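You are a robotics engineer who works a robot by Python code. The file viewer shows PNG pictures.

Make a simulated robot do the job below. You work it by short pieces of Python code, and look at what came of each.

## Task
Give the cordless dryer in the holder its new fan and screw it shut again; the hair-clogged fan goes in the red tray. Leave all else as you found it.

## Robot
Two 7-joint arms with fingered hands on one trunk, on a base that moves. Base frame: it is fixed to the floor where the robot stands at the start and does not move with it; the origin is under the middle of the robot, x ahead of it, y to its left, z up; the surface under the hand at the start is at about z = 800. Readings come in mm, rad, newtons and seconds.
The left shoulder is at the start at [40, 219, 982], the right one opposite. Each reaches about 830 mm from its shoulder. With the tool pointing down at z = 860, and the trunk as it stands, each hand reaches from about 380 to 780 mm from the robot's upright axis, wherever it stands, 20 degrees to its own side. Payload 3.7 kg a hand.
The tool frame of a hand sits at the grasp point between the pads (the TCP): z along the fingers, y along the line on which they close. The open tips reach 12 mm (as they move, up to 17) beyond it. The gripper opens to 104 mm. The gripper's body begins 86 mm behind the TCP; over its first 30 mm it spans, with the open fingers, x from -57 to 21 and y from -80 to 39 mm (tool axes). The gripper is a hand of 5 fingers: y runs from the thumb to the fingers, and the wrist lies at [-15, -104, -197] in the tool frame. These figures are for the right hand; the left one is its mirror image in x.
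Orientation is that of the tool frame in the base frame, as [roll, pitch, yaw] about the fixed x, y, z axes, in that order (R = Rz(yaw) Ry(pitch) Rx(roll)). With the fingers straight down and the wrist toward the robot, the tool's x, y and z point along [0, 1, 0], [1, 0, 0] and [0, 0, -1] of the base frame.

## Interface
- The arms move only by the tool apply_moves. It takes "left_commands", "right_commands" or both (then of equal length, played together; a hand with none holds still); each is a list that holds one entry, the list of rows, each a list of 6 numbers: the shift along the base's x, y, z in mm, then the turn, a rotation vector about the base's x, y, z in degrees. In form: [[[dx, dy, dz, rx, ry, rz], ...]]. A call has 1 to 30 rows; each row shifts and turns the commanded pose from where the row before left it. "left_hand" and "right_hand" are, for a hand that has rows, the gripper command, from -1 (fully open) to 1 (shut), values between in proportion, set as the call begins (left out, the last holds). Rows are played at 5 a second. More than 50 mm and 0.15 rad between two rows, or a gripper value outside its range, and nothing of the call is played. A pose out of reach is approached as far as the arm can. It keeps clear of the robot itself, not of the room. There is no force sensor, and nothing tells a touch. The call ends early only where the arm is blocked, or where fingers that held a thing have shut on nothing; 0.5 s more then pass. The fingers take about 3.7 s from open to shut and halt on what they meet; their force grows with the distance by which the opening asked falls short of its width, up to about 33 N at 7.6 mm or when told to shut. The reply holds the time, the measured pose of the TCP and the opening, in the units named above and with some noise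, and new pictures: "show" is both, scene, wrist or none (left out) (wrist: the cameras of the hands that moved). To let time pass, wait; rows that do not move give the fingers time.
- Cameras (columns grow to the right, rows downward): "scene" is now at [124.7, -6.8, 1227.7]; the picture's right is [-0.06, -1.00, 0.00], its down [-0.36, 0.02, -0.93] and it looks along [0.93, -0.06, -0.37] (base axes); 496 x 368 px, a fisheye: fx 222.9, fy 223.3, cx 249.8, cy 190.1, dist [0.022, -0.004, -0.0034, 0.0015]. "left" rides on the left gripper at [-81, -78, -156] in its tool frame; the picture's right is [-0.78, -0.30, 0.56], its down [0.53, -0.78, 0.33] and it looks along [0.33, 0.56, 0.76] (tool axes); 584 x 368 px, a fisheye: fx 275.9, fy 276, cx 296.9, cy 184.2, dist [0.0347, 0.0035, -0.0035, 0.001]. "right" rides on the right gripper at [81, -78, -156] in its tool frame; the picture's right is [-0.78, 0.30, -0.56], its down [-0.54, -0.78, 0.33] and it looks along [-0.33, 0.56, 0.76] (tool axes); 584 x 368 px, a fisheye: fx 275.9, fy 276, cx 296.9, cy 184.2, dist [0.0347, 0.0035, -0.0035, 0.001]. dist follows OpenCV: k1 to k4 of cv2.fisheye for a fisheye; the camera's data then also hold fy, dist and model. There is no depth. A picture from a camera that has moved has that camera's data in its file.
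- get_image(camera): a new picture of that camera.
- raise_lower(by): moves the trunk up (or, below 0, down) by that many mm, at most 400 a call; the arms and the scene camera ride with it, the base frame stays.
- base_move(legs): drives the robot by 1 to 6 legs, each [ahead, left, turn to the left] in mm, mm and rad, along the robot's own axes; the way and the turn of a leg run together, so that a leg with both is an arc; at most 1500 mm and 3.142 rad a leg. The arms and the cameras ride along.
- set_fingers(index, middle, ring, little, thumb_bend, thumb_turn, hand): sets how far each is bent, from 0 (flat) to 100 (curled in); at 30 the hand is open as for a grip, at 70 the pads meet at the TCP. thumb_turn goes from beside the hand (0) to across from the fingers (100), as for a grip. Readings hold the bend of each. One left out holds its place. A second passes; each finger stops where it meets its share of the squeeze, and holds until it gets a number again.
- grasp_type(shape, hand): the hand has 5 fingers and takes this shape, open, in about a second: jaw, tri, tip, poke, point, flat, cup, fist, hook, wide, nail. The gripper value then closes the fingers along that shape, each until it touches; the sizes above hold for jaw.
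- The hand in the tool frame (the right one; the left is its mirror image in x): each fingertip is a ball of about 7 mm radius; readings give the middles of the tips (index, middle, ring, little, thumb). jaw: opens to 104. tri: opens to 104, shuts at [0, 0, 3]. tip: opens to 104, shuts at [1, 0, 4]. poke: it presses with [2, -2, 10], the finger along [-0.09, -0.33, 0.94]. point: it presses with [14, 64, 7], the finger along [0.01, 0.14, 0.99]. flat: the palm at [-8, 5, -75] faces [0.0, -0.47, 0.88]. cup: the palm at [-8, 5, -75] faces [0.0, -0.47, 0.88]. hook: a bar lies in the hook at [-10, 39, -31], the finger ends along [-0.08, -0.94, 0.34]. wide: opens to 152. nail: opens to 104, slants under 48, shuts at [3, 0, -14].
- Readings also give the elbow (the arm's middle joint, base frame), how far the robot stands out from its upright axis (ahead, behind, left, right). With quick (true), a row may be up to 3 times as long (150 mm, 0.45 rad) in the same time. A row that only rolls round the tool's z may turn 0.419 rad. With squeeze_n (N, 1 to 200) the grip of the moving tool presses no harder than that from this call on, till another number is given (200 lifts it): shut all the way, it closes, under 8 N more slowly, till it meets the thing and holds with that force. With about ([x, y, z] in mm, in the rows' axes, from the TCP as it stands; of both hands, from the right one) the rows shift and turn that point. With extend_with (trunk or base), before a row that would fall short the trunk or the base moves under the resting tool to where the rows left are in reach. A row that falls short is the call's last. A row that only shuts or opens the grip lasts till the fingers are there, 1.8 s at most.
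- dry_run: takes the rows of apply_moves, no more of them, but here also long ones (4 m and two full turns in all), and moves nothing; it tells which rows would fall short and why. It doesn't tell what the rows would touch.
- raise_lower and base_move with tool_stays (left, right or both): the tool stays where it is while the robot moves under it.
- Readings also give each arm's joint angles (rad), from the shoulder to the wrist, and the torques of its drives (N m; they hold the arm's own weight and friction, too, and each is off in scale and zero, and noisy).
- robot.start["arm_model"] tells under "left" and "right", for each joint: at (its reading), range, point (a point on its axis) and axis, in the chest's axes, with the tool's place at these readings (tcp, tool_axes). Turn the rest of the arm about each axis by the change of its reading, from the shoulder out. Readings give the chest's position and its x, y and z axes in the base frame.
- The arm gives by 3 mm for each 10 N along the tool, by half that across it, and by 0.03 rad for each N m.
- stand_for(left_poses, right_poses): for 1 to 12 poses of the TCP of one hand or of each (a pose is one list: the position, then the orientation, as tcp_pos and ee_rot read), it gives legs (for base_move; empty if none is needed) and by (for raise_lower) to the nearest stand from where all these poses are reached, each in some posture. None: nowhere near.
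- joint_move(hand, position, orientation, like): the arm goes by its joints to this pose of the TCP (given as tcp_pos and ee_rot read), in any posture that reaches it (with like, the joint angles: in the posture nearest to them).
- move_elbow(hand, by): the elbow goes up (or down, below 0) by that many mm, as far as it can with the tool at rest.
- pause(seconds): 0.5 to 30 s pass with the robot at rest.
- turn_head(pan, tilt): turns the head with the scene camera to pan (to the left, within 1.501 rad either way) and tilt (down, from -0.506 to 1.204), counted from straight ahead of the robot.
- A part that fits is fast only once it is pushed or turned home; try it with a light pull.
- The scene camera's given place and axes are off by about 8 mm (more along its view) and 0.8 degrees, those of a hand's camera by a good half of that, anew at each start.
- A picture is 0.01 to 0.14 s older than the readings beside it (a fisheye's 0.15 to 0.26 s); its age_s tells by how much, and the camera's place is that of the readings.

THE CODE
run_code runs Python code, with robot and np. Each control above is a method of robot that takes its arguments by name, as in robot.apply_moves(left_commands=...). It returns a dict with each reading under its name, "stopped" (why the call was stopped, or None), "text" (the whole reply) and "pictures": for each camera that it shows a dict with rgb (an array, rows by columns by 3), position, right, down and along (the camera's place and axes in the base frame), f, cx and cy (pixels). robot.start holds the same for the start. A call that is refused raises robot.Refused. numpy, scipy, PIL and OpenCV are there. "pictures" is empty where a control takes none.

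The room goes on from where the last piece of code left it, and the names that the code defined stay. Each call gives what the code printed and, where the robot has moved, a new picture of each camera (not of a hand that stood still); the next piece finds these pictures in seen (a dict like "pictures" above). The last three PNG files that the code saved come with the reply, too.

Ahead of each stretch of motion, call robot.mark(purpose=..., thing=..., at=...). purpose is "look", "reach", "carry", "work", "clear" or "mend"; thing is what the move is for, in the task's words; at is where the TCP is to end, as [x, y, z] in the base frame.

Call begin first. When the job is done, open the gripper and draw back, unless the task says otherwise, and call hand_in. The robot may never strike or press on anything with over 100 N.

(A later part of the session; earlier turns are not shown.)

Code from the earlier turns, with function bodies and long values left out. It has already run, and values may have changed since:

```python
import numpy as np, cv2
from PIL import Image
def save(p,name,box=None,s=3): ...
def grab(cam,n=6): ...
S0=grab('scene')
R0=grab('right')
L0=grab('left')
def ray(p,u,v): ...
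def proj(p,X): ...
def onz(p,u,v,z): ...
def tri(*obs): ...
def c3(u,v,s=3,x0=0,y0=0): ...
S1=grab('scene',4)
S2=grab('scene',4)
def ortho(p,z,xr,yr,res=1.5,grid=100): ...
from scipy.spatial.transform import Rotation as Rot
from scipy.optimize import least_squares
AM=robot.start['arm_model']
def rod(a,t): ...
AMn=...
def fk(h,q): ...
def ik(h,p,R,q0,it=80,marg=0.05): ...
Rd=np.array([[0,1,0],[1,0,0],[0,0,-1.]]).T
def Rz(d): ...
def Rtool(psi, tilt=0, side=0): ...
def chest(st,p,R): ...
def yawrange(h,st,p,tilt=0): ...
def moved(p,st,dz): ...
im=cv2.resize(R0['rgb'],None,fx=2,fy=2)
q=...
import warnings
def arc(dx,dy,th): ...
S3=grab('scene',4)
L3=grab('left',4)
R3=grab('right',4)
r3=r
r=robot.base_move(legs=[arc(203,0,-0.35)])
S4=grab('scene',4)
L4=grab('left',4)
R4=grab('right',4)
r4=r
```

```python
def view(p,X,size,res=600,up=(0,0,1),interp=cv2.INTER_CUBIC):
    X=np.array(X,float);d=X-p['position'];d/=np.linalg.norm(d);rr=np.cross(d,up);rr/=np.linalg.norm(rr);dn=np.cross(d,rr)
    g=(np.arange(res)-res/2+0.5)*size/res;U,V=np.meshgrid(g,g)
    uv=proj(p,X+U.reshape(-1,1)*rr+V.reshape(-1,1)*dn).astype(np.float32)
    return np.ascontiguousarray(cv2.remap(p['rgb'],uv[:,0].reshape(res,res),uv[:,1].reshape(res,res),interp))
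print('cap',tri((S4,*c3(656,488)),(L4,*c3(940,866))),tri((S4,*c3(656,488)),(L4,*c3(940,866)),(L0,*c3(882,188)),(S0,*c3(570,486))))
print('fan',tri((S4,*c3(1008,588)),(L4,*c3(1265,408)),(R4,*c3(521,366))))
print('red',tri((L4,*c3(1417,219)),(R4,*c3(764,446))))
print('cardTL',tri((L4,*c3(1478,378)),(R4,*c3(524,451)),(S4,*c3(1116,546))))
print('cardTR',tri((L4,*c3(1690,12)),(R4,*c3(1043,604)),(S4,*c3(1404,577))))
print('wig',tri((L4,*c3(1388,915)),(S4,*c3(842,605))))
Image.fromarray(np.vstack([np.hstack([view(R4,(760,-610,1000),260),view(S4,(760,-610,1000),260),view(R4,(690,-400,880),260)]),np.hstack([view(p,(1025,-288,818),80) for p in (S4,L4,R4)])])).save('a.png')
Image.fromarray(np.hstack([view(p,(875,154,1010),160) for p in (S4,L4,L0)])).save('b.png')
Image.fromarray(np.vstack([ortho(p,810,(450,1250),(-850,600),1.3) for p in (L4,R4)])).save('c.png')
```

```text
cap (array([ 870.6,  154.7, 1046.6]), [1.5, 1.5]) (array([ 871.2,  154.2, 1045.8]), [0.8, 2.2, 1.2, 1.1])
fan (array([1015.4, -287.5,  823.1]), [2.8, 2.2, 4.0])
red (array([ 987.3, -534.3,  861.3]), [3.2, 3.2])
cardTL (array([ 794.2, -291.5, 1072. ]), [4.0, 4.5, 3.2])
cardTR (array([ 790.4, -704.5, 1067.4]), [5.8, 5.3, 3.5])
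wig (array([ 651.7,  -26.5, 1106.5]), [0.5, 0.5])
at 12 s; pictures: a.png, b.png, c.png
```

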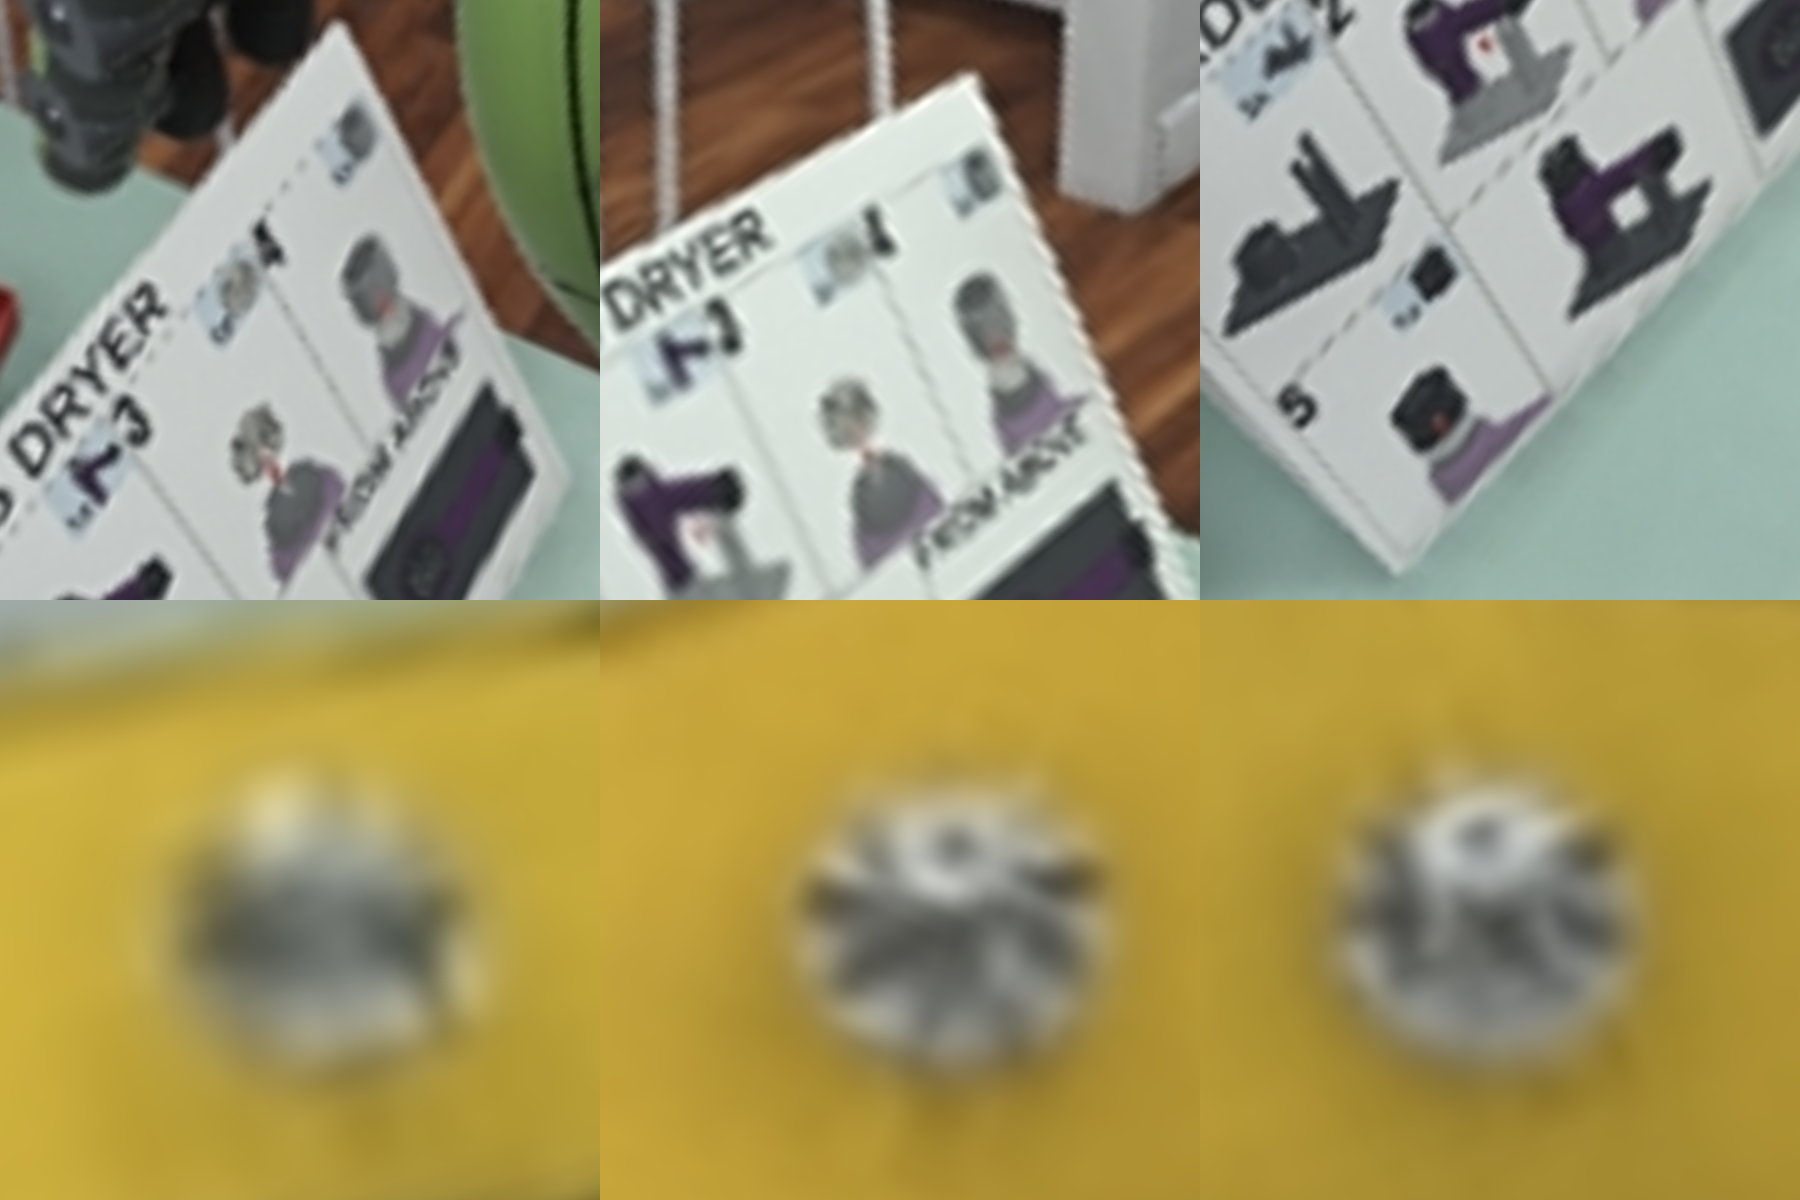

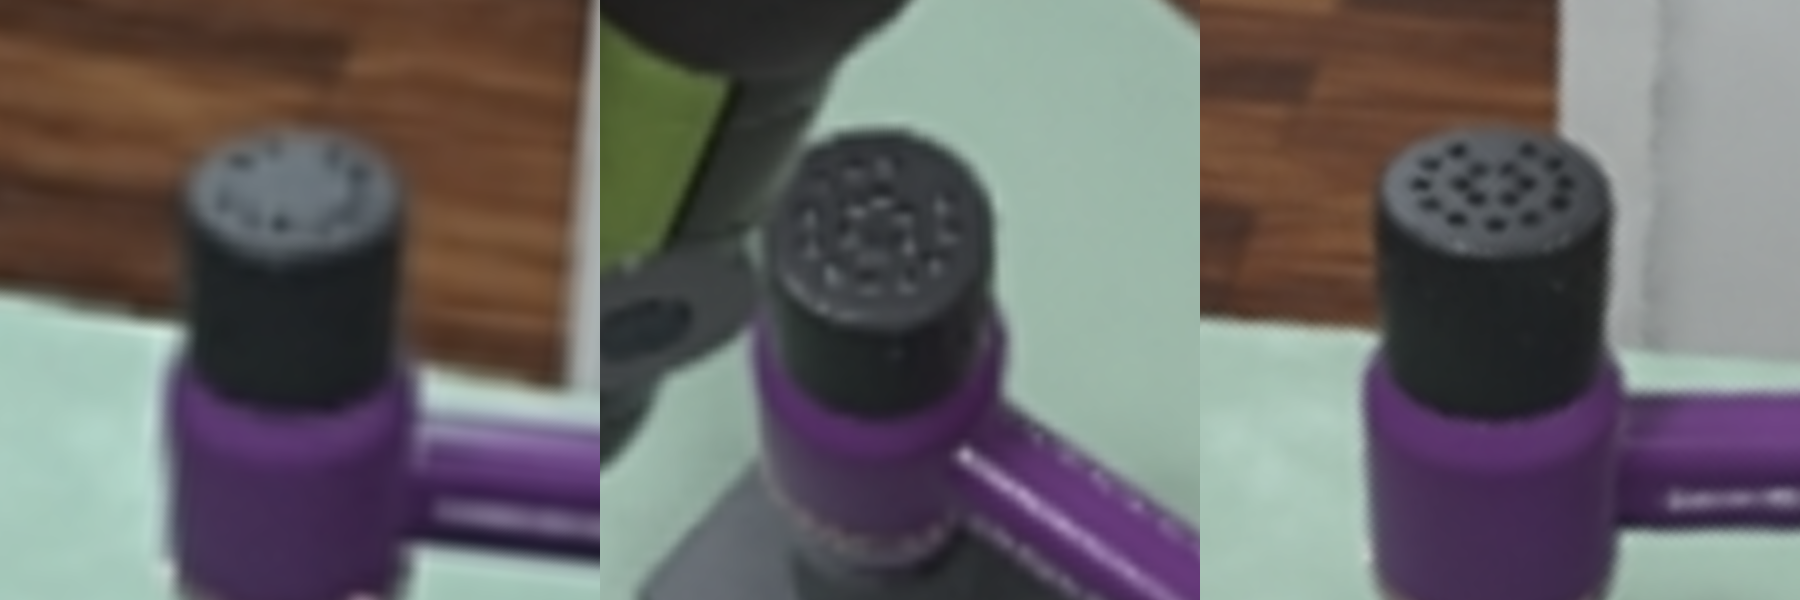

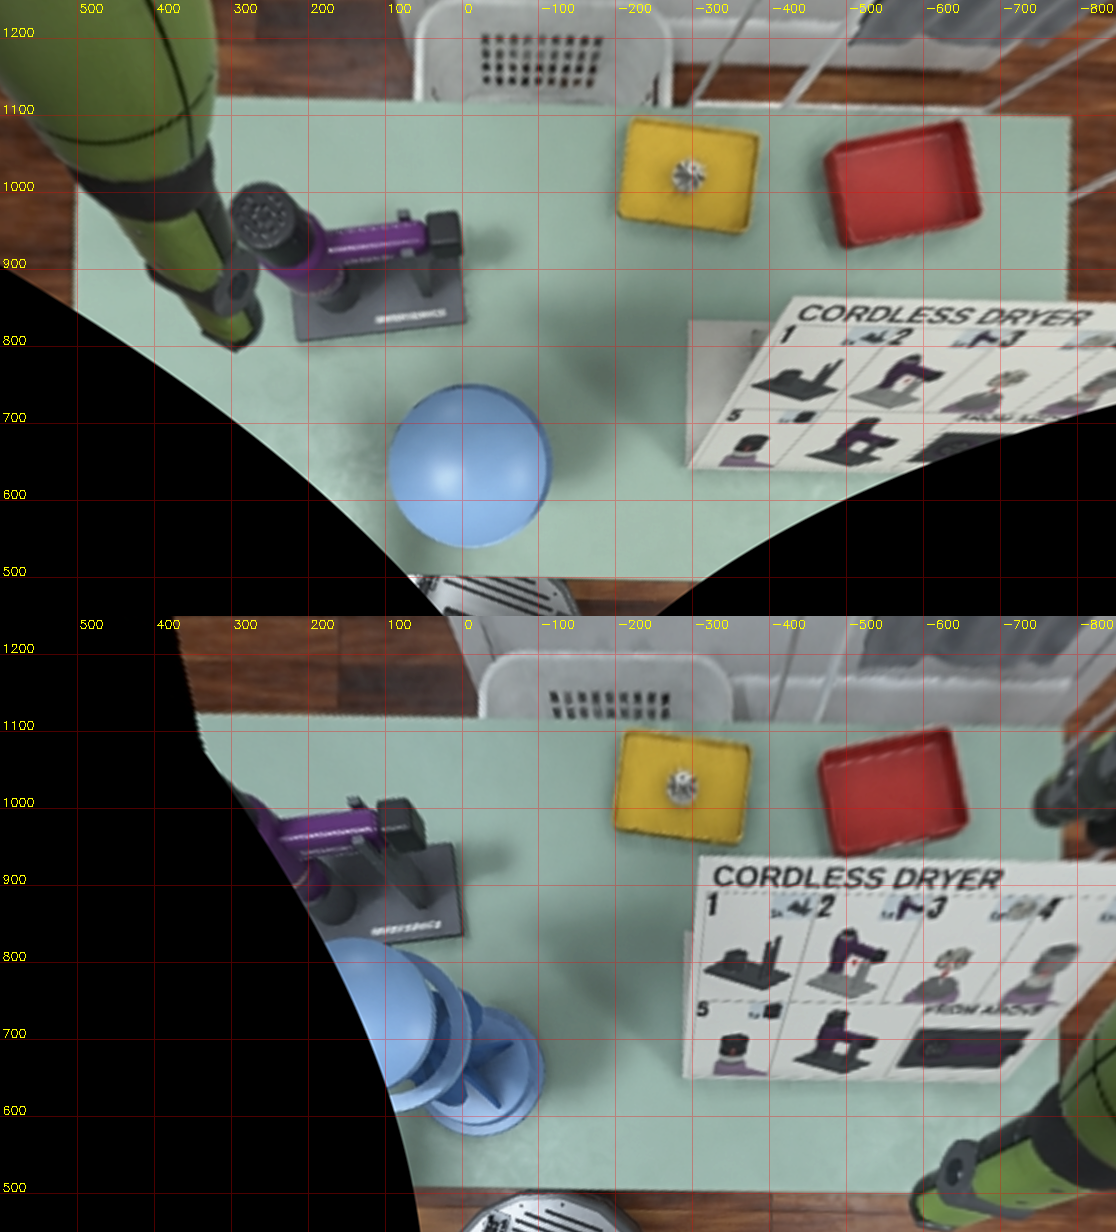

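```python
from scipy.spatial.transform import Slerp
def pose(r,h='left'):
    return np.array(r[h+'_tcp_pos'],float),Rot.from_euler('xyz',r[h+'_ee_rot']).as_matrix()
def psi_of(R):return np.degrees(np.arctan2(R[1,1],R[0,1]))
def rows_path(start,wps,v=35,w=7.0,rnd=0.0,ease=True):
    # smooth rows through waypoints (p,R); rnd = corner rounding in rows
    Ps=np.array([start[0]]+[x[0] for x in wps],float);Rs=Rot.from_matrix(np.array([start[1]]+[x[1] for x in wps]))
    seg=[max(np.linalg.norm(Ps[i+1]-Ps[i])/v,np.degrees((Rs[i+1]*Rs[i].inv()).magnitude())/w,1e-3) for i in range(len(wps))]
    T=np.r_[0,np.cumsum(seg)];tot=T[-1]
    n=int(np.ceil(tot))
    while True:
        sp=np.minimum(1,np.minimum(np.arange(1,n+1),np.arange(n,0,-1))/2.5) if ease else np.ones(n)
        if sp.sum()>=tot-1e-6:break
        n+=1
    s=np.clip(np.r_[0,np.cumsum(sp)]/sp.sum()*tot,0,tot)
    def P(t):return np.array([np.interp(t,T,Ps[:,k]) for k in range(3)]).T
    pp=np.array([P(t+np.linspace(-1,1,21)*min(rnd,t,tot-t)).mean(0) for t in s]);rr=Slerp(T,Rs)(s)
    return [[float(x) for x in np.r_[pp[i+1]-pp[i],np.degrees((rr[i+1]*rr[i].inv()).as_rotvec())]] for i in range(n)]
def brief(r,h='left'):
    p,R=pose(r,h)
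    print('t',r['time_s'],'stop',r['stopped'],'p',p,'psi %.1f'%psi_of(R),'z',R[:,2],'w',r[h+'_width'],'\n  q',r[h+'_joint angles'],'tq',r[h+'_joint torques'],'el',r[h+'_elbow'],'chest',r['chest position'])
    extra=[l for l in r['text'].split('\n') if not any(l.startswith(k) for k in('time_s','left_','right_','trunk travel','robot x','stands out','chest','head pan'))]
    if extra:print('  ',extra)
def play(rows,h='left',g=None,quiet=False,**kw):
    global last
    for i in range(0,len(rows),30):
        a={h+'_commands':[rows[i:i+30]]}
        if g is not None:a[h+'_hand']=g
        last=robot.apply_moves(**a,**kw)
        if last['stopped']:break
    if not quiet:brief(last,h)
    return last
def grab(cam,n=4):
    ims=[];rs=[];ps=[]
    for i in range(n):
        r=robot.get_image(camera=cam);p=r['pictures'][cam];ims.append(p['rgb'].astype(np.float32));rs.append(r);ps.append(p)
    q=dict(p);q['rgb']=np.clip(np.mean(ims,0)+0.5,0,255).astype(np.uint8);q['cam']=cam;q['r']=r
    for k in('position','right','down','along'):q[k]=np.mean([x[k] for x in ps],0)
    q['sd']=np.std([x['position'] for x in ps],0)
    return q
t=grab('left',6);print(t['r'].keys(),t['r']['text'],t['sd'],t['position'],L4['position'])
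cur=pose(r4)
rows=rows_path(cur,[([871,154,1130],Rtool(-95))])
print(len(rows),robot.dry_run(left_commands=[rows+[[0,0,-106,0,0,0]]+[[0,0,0,0,0,20]]*11])['text'])
```

```text
dict_keys(['stopped', 'text', 'taken', 'pictures']) taken [0. 0. 0.] [ 666.9  -51.2 1538.3] [ 666.9  -51.2 1538.3]
13 every row is in reach
left fingertips at the last pose, as now bent (base frame): [[840.0, 206.0, 1022.0], [825.0, 197.0, 1021.0], [811.0, 188.0, 1025.0], [800.0, 177.0, 1044.0], [902.0, 106.0, 1023.0]]
at 12 s; pictures: scene
```

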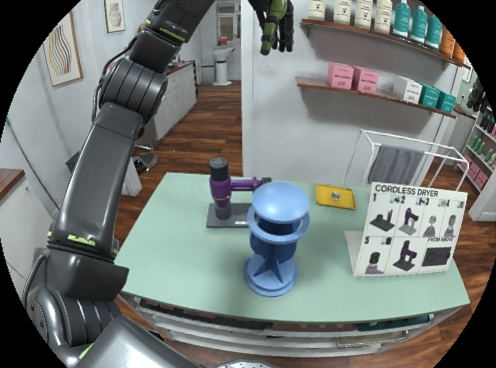

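```python
robot.mark(purpose="reach",thing="dryer's cap",at=[871,154,1024])
last=robot.grasp_type(shape='tri',hand='left');print(last['left_fingertips'],last['left_bend'])
play(rows_path(pose(last),[([871,154,1090],Rtool(-95))]))
def snap(n=4):
    a=grab('left',n);b=grab('scene',n);a['r']=b['r']=last;return a,b
L5,S5=snap()
save(L5,'a.png',None,3);save(S5,'b.png',None,3)
```

```text
[[-8.5, 57.5, 2.5], [8.9, 59.1, 4.0], [25.9, -6.8, -50.6], [37.2, -9.0, -55.1], [0.0, -60.0, 2.2]] [31.0, 30.0, 92.0, 92.0, 30.0, 97.0]
t 16.7 stop None p [ 870.7  153.7 1090.2] psi -94.9 z [ 0.002  0.003 -1.   ] w 102.1 
  q [1.499, 0.745, -0.897, 0.73, 1.696, -1.775, -1.251] tq [18.3, -1.95, 3.21, 2.32, 0.53, 0.32, -0.3] el [614.3, 301.0, 1196.6] chest [207.0, 1.0, 1201.5]
   ["left joints allow a turn about the tool's z of: [0.175, -3.665]"]
at 17 s; pictures: scene, left, a.png, b.png
```

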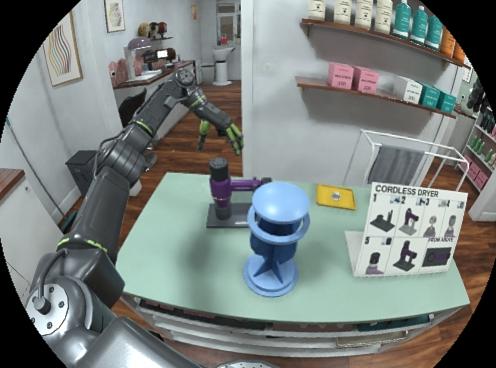

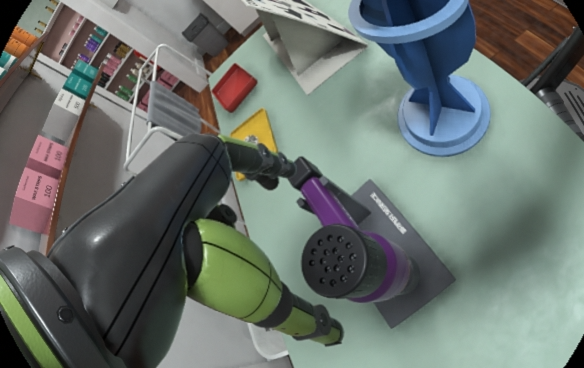

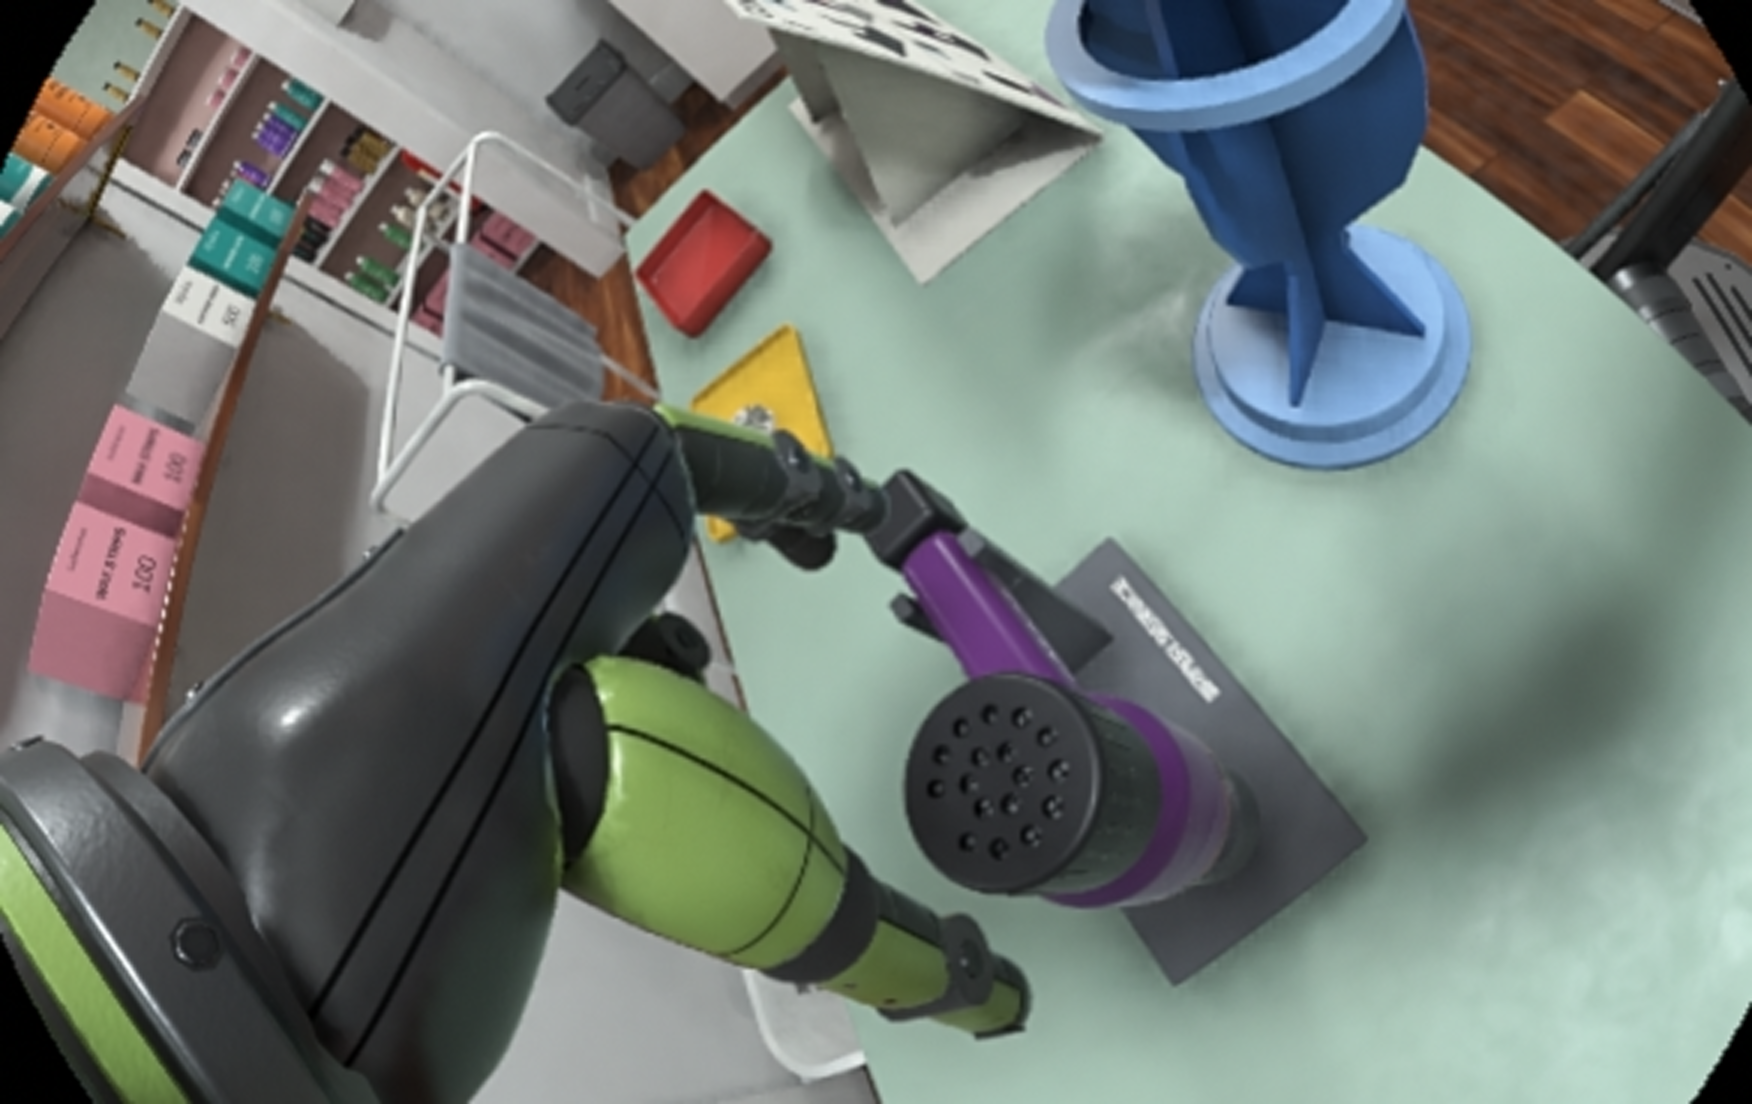

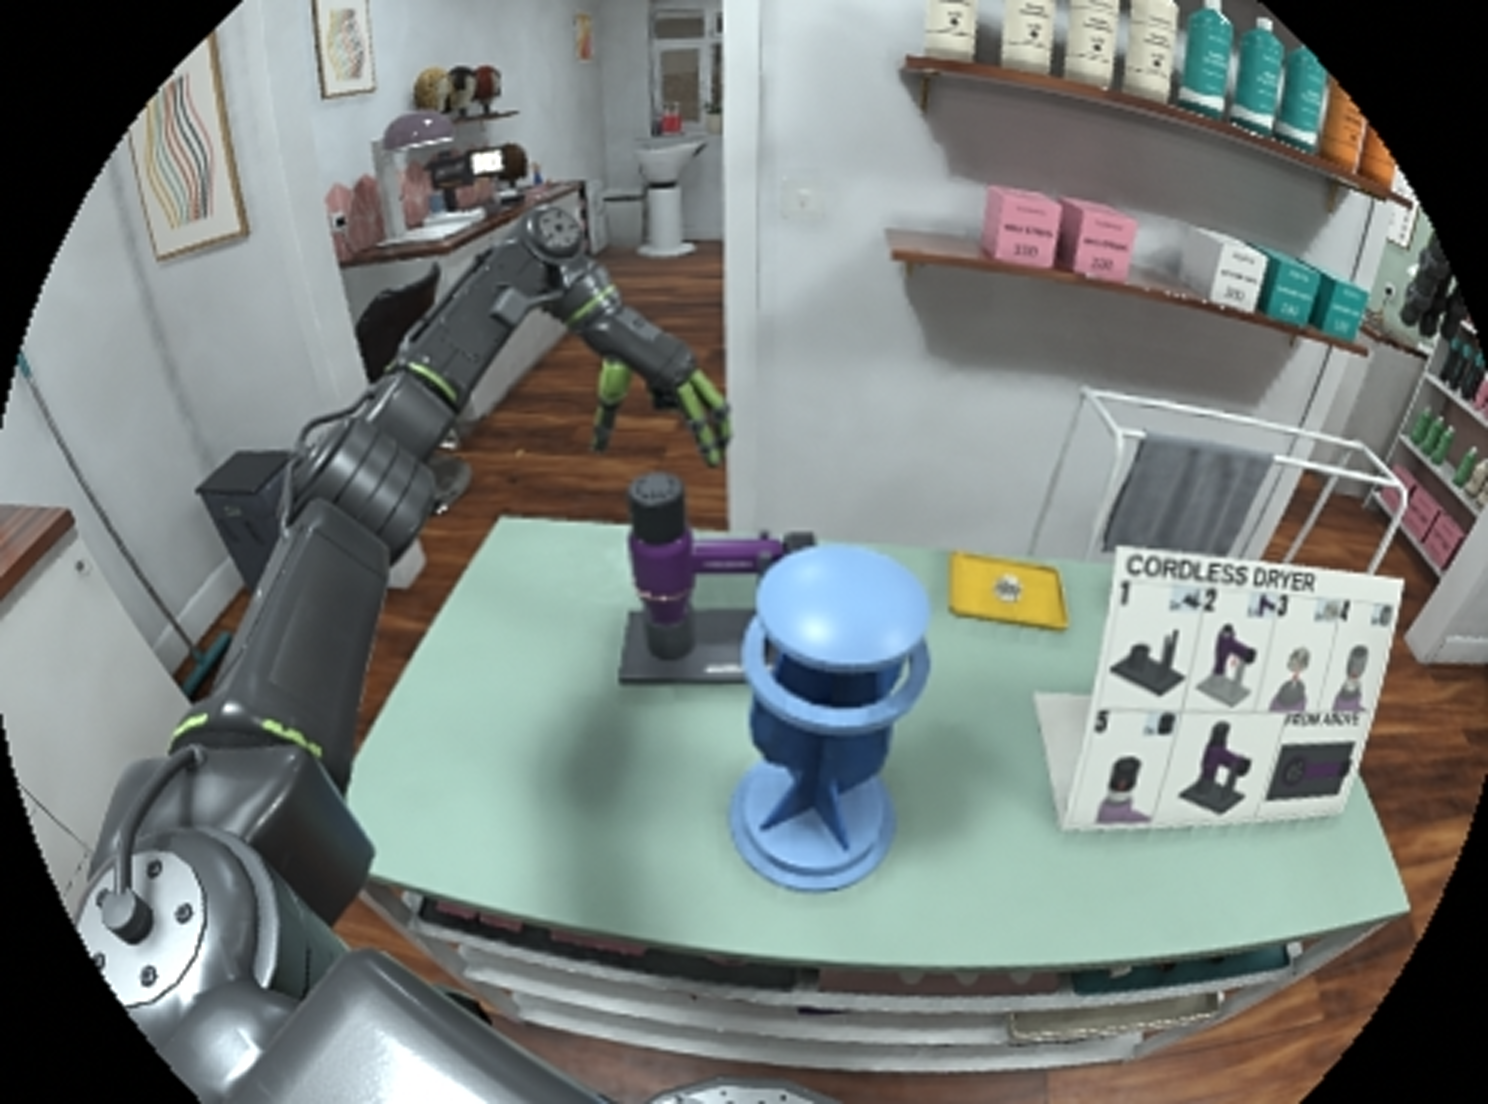

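```python
for p in (L0,L3,L4):p['cam']='left'
for p in (R0,R3,R4):p['cam']='right'
for p in (S0,S1,S2,S3,S4):p['cam']='scene'
L0['r']=robot.start;L3['r']=r3;L4['r']=r4
for p in (L0,L3,L4,L5):
    tp,R=pose(p['r']);print(R.T@(p['position']-tp),R.T@p['along'],R.T@p['right'])
V=dict(L0=L0,L3=L3,L4=L4,L5=L5,S0=S0,S3=S3,S4=S4,R0=R0,R3=R3,R4=R4)
pts=dict(hFL=dict(L0=(1030,472),L4=(1074,958),L5=(1366,838),S0=(536,684),S4=(619,679)),
hFR=dict(L0=(1250,291),L4=(1222,768),L5=(1111,537),R4=(176,459)),
hBL=dict(L0=(957,385),L5=(1176,987),S4=(627,608)),
cBL=dict(L4=(1426,509),L5=(921,282),S4=(1033,692),S0=(940,671),R0=(867,471),R4=(480,541)),
cFL=dict(L0=(1716,257),L4=(1603,640),L5=(1103,137),S0=(990,756),S4=(1062,829),R0=(781,668),R4=(440,749)),
cTL=dict(L4=(1478,378),R4=(524,451),S4=(1116,546),R0=(1092,338)),
tBR=dict(L4=(1436,69),L5=(626,236),R4=(931,439)),
cap=dict(L0=(882,188),L4=(940,866),L5=(995,780),S4=(656,488),S0=(570,486)),
fin=dict(L0=(1391,526),L5=(1426,336),R0=(359,426),S4=(762,830)),
fin2=dict(L0=(1334,412),L5=(1295,406)),
rack=dict(L4=(1053,66),L5=(375,503),R4=(814,99),R0=(1205,189),S4=(1086,391),S0=(947,461)))
obs={k:{v:c3(*uv) for v,uv in d.items()} for k,d in pts.items()}
def tile(p,uv,lab,hw=10,s=10):
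    g=(np.arange(2*hw*s)-hw*s+0.5)/s;U,Vv=np.meshgrid(g+uv[0],g+uv[1])
    t=np.ascontiguousarray(cv2.remap(p['rgb'],U.astype(np.float32),Vv.astype(np.float32),cv2.INTER_CUBIC))
    cv2.circle(t,(hw*s,hw*s),2,(255,0,0),-1);cv2.putText(t,lab,(2,14),0,0.5,(255,255,0),1);t[:1]=0;t[:,:1]=0;return t
def mosaic(ts,nc=8):
    ts=list(ts)
    while len(ts)%nc:ts.append(np.zeros_like(ts[0]))
    return np.vstack([np.hstack(ts[i:i+nc]) for i in range(0,len(ts),nc)])
Image.fromarray(mosaic([tile(V[v],uv,k+' '+v) for k,d in obs.items() for v,uv in d.items()],9)).save('a.png')
CAL={c:np.zeros(6) for c in('left','right','scene')}
def cor(p,c=None):
    c=CAL[p['cam']] if c is None else c
    M=np.array([p['right'],p['down'],p['along']]).T;q=dict(p);q['position']=p['position']+M@c[:3]
    M2=M@Rot.from_rotvec(np.radians(c[3:])).as_matrix();q['right'],q['down'],q['along']=M2.T;return q
def BA():
    names=list(obs);X0=[tri(*[(V[v],*uv) for v,uv in obs[k].items()])[0] for k in names]
    def res(x):
        cs=dict(left=x[:6],right=x[6:12],scene=x[12:18]);X=x[18:].reshape(-1,3);o=[x[:6]/[3,3,3,.3,.3,.3],x[6:12]/[3,3,3,.3,.3,.3],x[12:18]/[5,5,8,.6,.6,.6]]
        C={v:cor(p,cs[p['cam']]) for v,p in V.items()}
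        for i,k in enumerate(names):
            for v,uv in obs[k].items():o.append((proj(C[v],X[i])[0]-uv)/0.4)
        return np.concatenate(o)
    s=least_squares(res,np.r_[np.zeros(18),np.ravel(X0)],loss='soft_l1');x=s.x;sd=np.sqrt(np.diag(np.linalg.inv(s.jac.T@s.jac)))
    for i,c in enumerate(('left','right','scene')):CAL[c]=x[6*i:6*i+6];print(c,CAL[c],sd[6*i:6*i+6])
    j=18
    for i,k in enumerate(names):
        n=len(obs[k]);print(k,x[18+3*i:21+3*i].round(1),sd[18+3*i:21+3*i].round(1),dict(zip(obs[k],(np.linalg.norm(s.fun[j:j+2*n].reshape(-1,2),axis=1)*.4).round(1).tolist())));j+=2*n
    return {k:x[18+3*i:21+3*i] for i,k in enumerate(names)}
XP=BA()
```

```text
[ -79.907  -76.989 -156.854] [0.333 0.555 0.762] [-0.776 -0.298  0.556]
[ -80.807  -77.389 -155.454] [0.333 0.554 0.763] [-0.777 -0.298  0.555]
[ -81.489  -76.422 -154.808] [0.334 0.556 0.762] [-0.776 -0.297  0.557]
[ -80.764  -78.282 -155.382] [0.335 0.557 0.76 ] [-0.778 -0.292  0.557]
left [-2.031 -2.678 10.053 -0.366 -0.111 -0.591] [1.941 1.934 2.522 0.17  0.123 0.148]
right [ 1.949 -2.956  4.348 -0.048 -0.148 -0.373] [2.327 2.108 2.835 0.203 0.185 0.116]
scene [-2.619  0.246 -0.08   0.002 -0.071 -0.689] [2.771 3.029 2.8   0.216 0.196 0.168]
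hFL [810.1 210.4 813. ] [1.7 1.1 3.8] {'L0': 1.0, 'L4': 1.1, 'L5': 1.5, 'S0': 0.5, 'S4': 0.2}
hFR [836.1  -4.2 813.6] [0.9 0.9 3.4] {'L0': 0.4, 'L4': 0.6, 'L5': 0.4, 'R4': 0.5}
hBL [925.5 228.6 814.4] [1.5 1.  4.1] {'L0': 0.3, 'L5': 0.0, 'S4': 0.5}
cBL [ 841.  -292.5  808.6] [1.4 1.3 3.6] {'L4': 0.9, 'L5': 0.8, 'S4': 0.4, 'S0': 1.3, 'R0': 0.2, 'R4': 0.8}
cFL [ 652.5 -292.6  807.6] [1.1 1.2 3.1] {'L0': 1.1, 'L4': 0.7, 'L5': 0.7, 'S0': 0.2, 'S4': 0.3, 'R0': 0.4, 'R4': 0.5}
cTL [ 802.8 -292.9 1067.3] [1.2 1.3 3.4] {'L4': 0.4, 'R4': 0.5, 'S4': 0.7, 'R0': 0.3}
tBR [1113.2 -784.1  806. ] [3.2 4.5 5.2] {'L4': 0.5, 'L5': 0.3, 'R4': 0.9}
cap [ 877.2  159.6 1040.5] [1.1 1.1 3.2] {'L0': 1.0, 'L4': 0.7, 'L5': 0.1, 'S4': 0.2, 'S0': 0.1}
fin [624.5  23.3 827.7] [0.6 0.7 3.2] {'L0': 0.1, 'L5': 0.4, 'R0': 0.1, 'S4': 0.5}
fin2 [708.    9.1 829.8] [0.8 0.8 3.5] {'L0': 0.3, 'L5': 0.3}
rack [1452.9 -503.4  949.4] [5.1 2.9 4.7] {'L4': 0.7, 'L5': 1.1, 'R4': 1.3, 'R0': 0.6, 'S4': 0.3, 'S0': 0.2}
at 17 s; pictures: a.png
```

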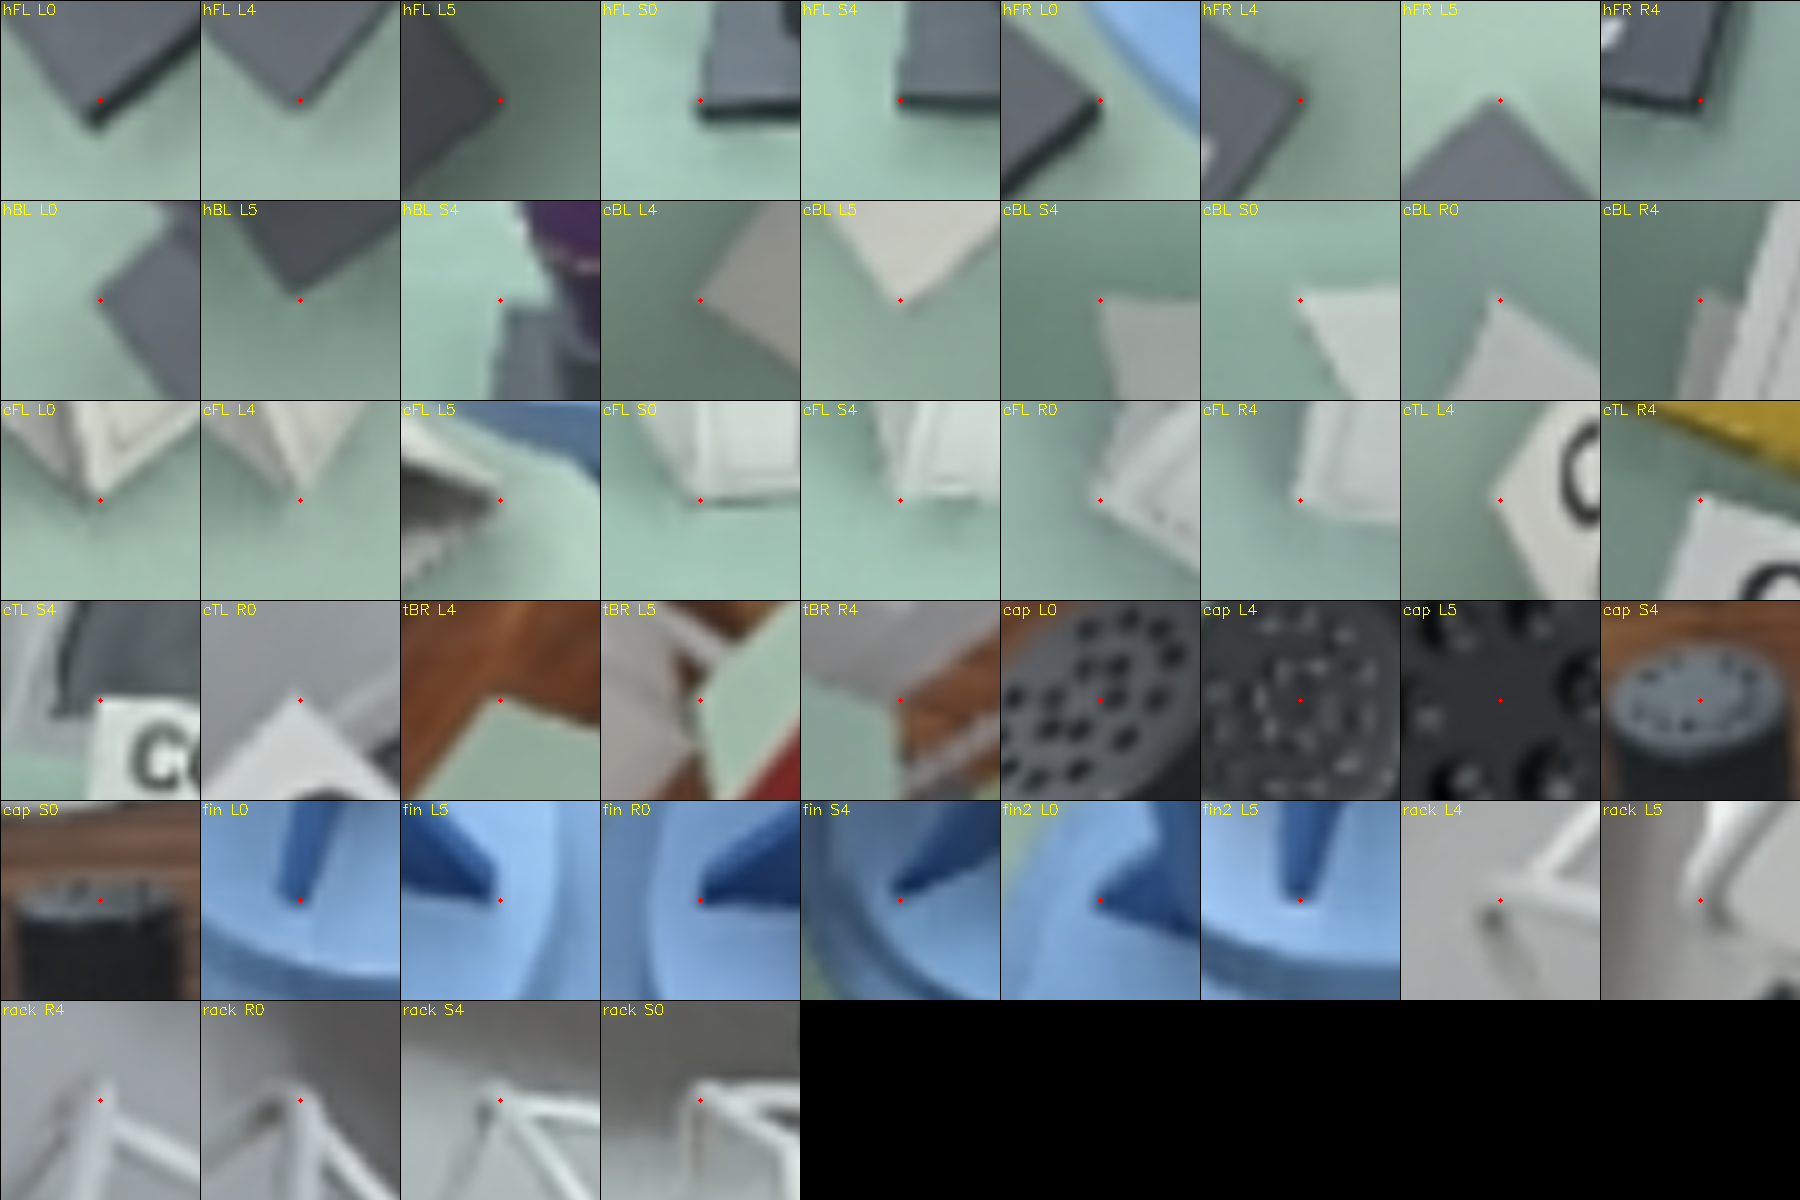

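```python
# nominal camera in the tool frame
def toolcam(ps):
    q=dict(ps[0]);q['position']=np.mean([pose(p['r'])[1].T@(p['position']-pose(p['r'])[0]) for p in ps],0)
    for k in('right','down','along'):q[k]=np.mean([pose(p['r'])[1].T@p[k] for p in ps],0)
    return q
TC=toolcam([L0,L3,L4,L5]);TC['position']=np.array([-81,-77.7,-155.7])
def zoom(p,box,s):
    return np.ascontiguousarray(cv2.resize(p['rgb'][box[1]:box[3],box[0]:box[2]],None,fx=s,fy=s,interpolation=cv2.INTER_CUBIC))
def draw(im,p,X,box,s,col=(255,0,0),closed=True):
    uv=(proj(p,X)-box[:2]+0.5)*s-0.5;cv2.polylines(im,[np.round(uv*16).astype(np.int32)],closed,col,1,cv2.LINE_AA,4)
TH=np.linspace(0,2*np.pi,72,endpoint=False)
def ball(p,c,r):
    d=np.array(c)-p['position'];d/=np.linalg.norm(d);a=np.cross(d,[0.1,0.2,1]);a/=np.linalg.norm(a);b=np.cross(d,a);return np.array(c)+r*(np.outer(np.cos(TH),a)+np.outer(np.sin(TH),b))
def circ(c,r):return np.array(c,float)+r*np.stack([np.cos(TH),np.sin(TH),0*TH],1)
def gam(im,g=0.6):return (255*(im/255.)**g).astype(np.uint8)
box=(210,130,380,360);ims=[]
for p in (L0,L5):
    im=gam(zoom(p,box,5))
    for c,col in((TC,(255,0,0)),(cor(TC),(0,255,255))):
        for f in p['r']['left_fingertips']:draw(im,c,ball(c,f,7),box,5,col)
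    ims.append(im)
Image.fromarray(np.hstack(ims)).save('a.png')
box=(180,115,270,200);im=gam(zoom(S5,box,12));tp,R=pose(S5['r'])
for c,col in((S5,(255,0,0)),(cor(S5),(0,255,255))):
    for f in S5['r']['left_fingertips']:draw(im,c,ball(c,tp+R@f,7),box,12,col)
draw(im,cor(S5),circ(XP['cap'],27),box,12,(0,255,255))
Image.fromarray(im).save('b.png')
```

```text
at 17 s; pictures: a.png, b.png
```

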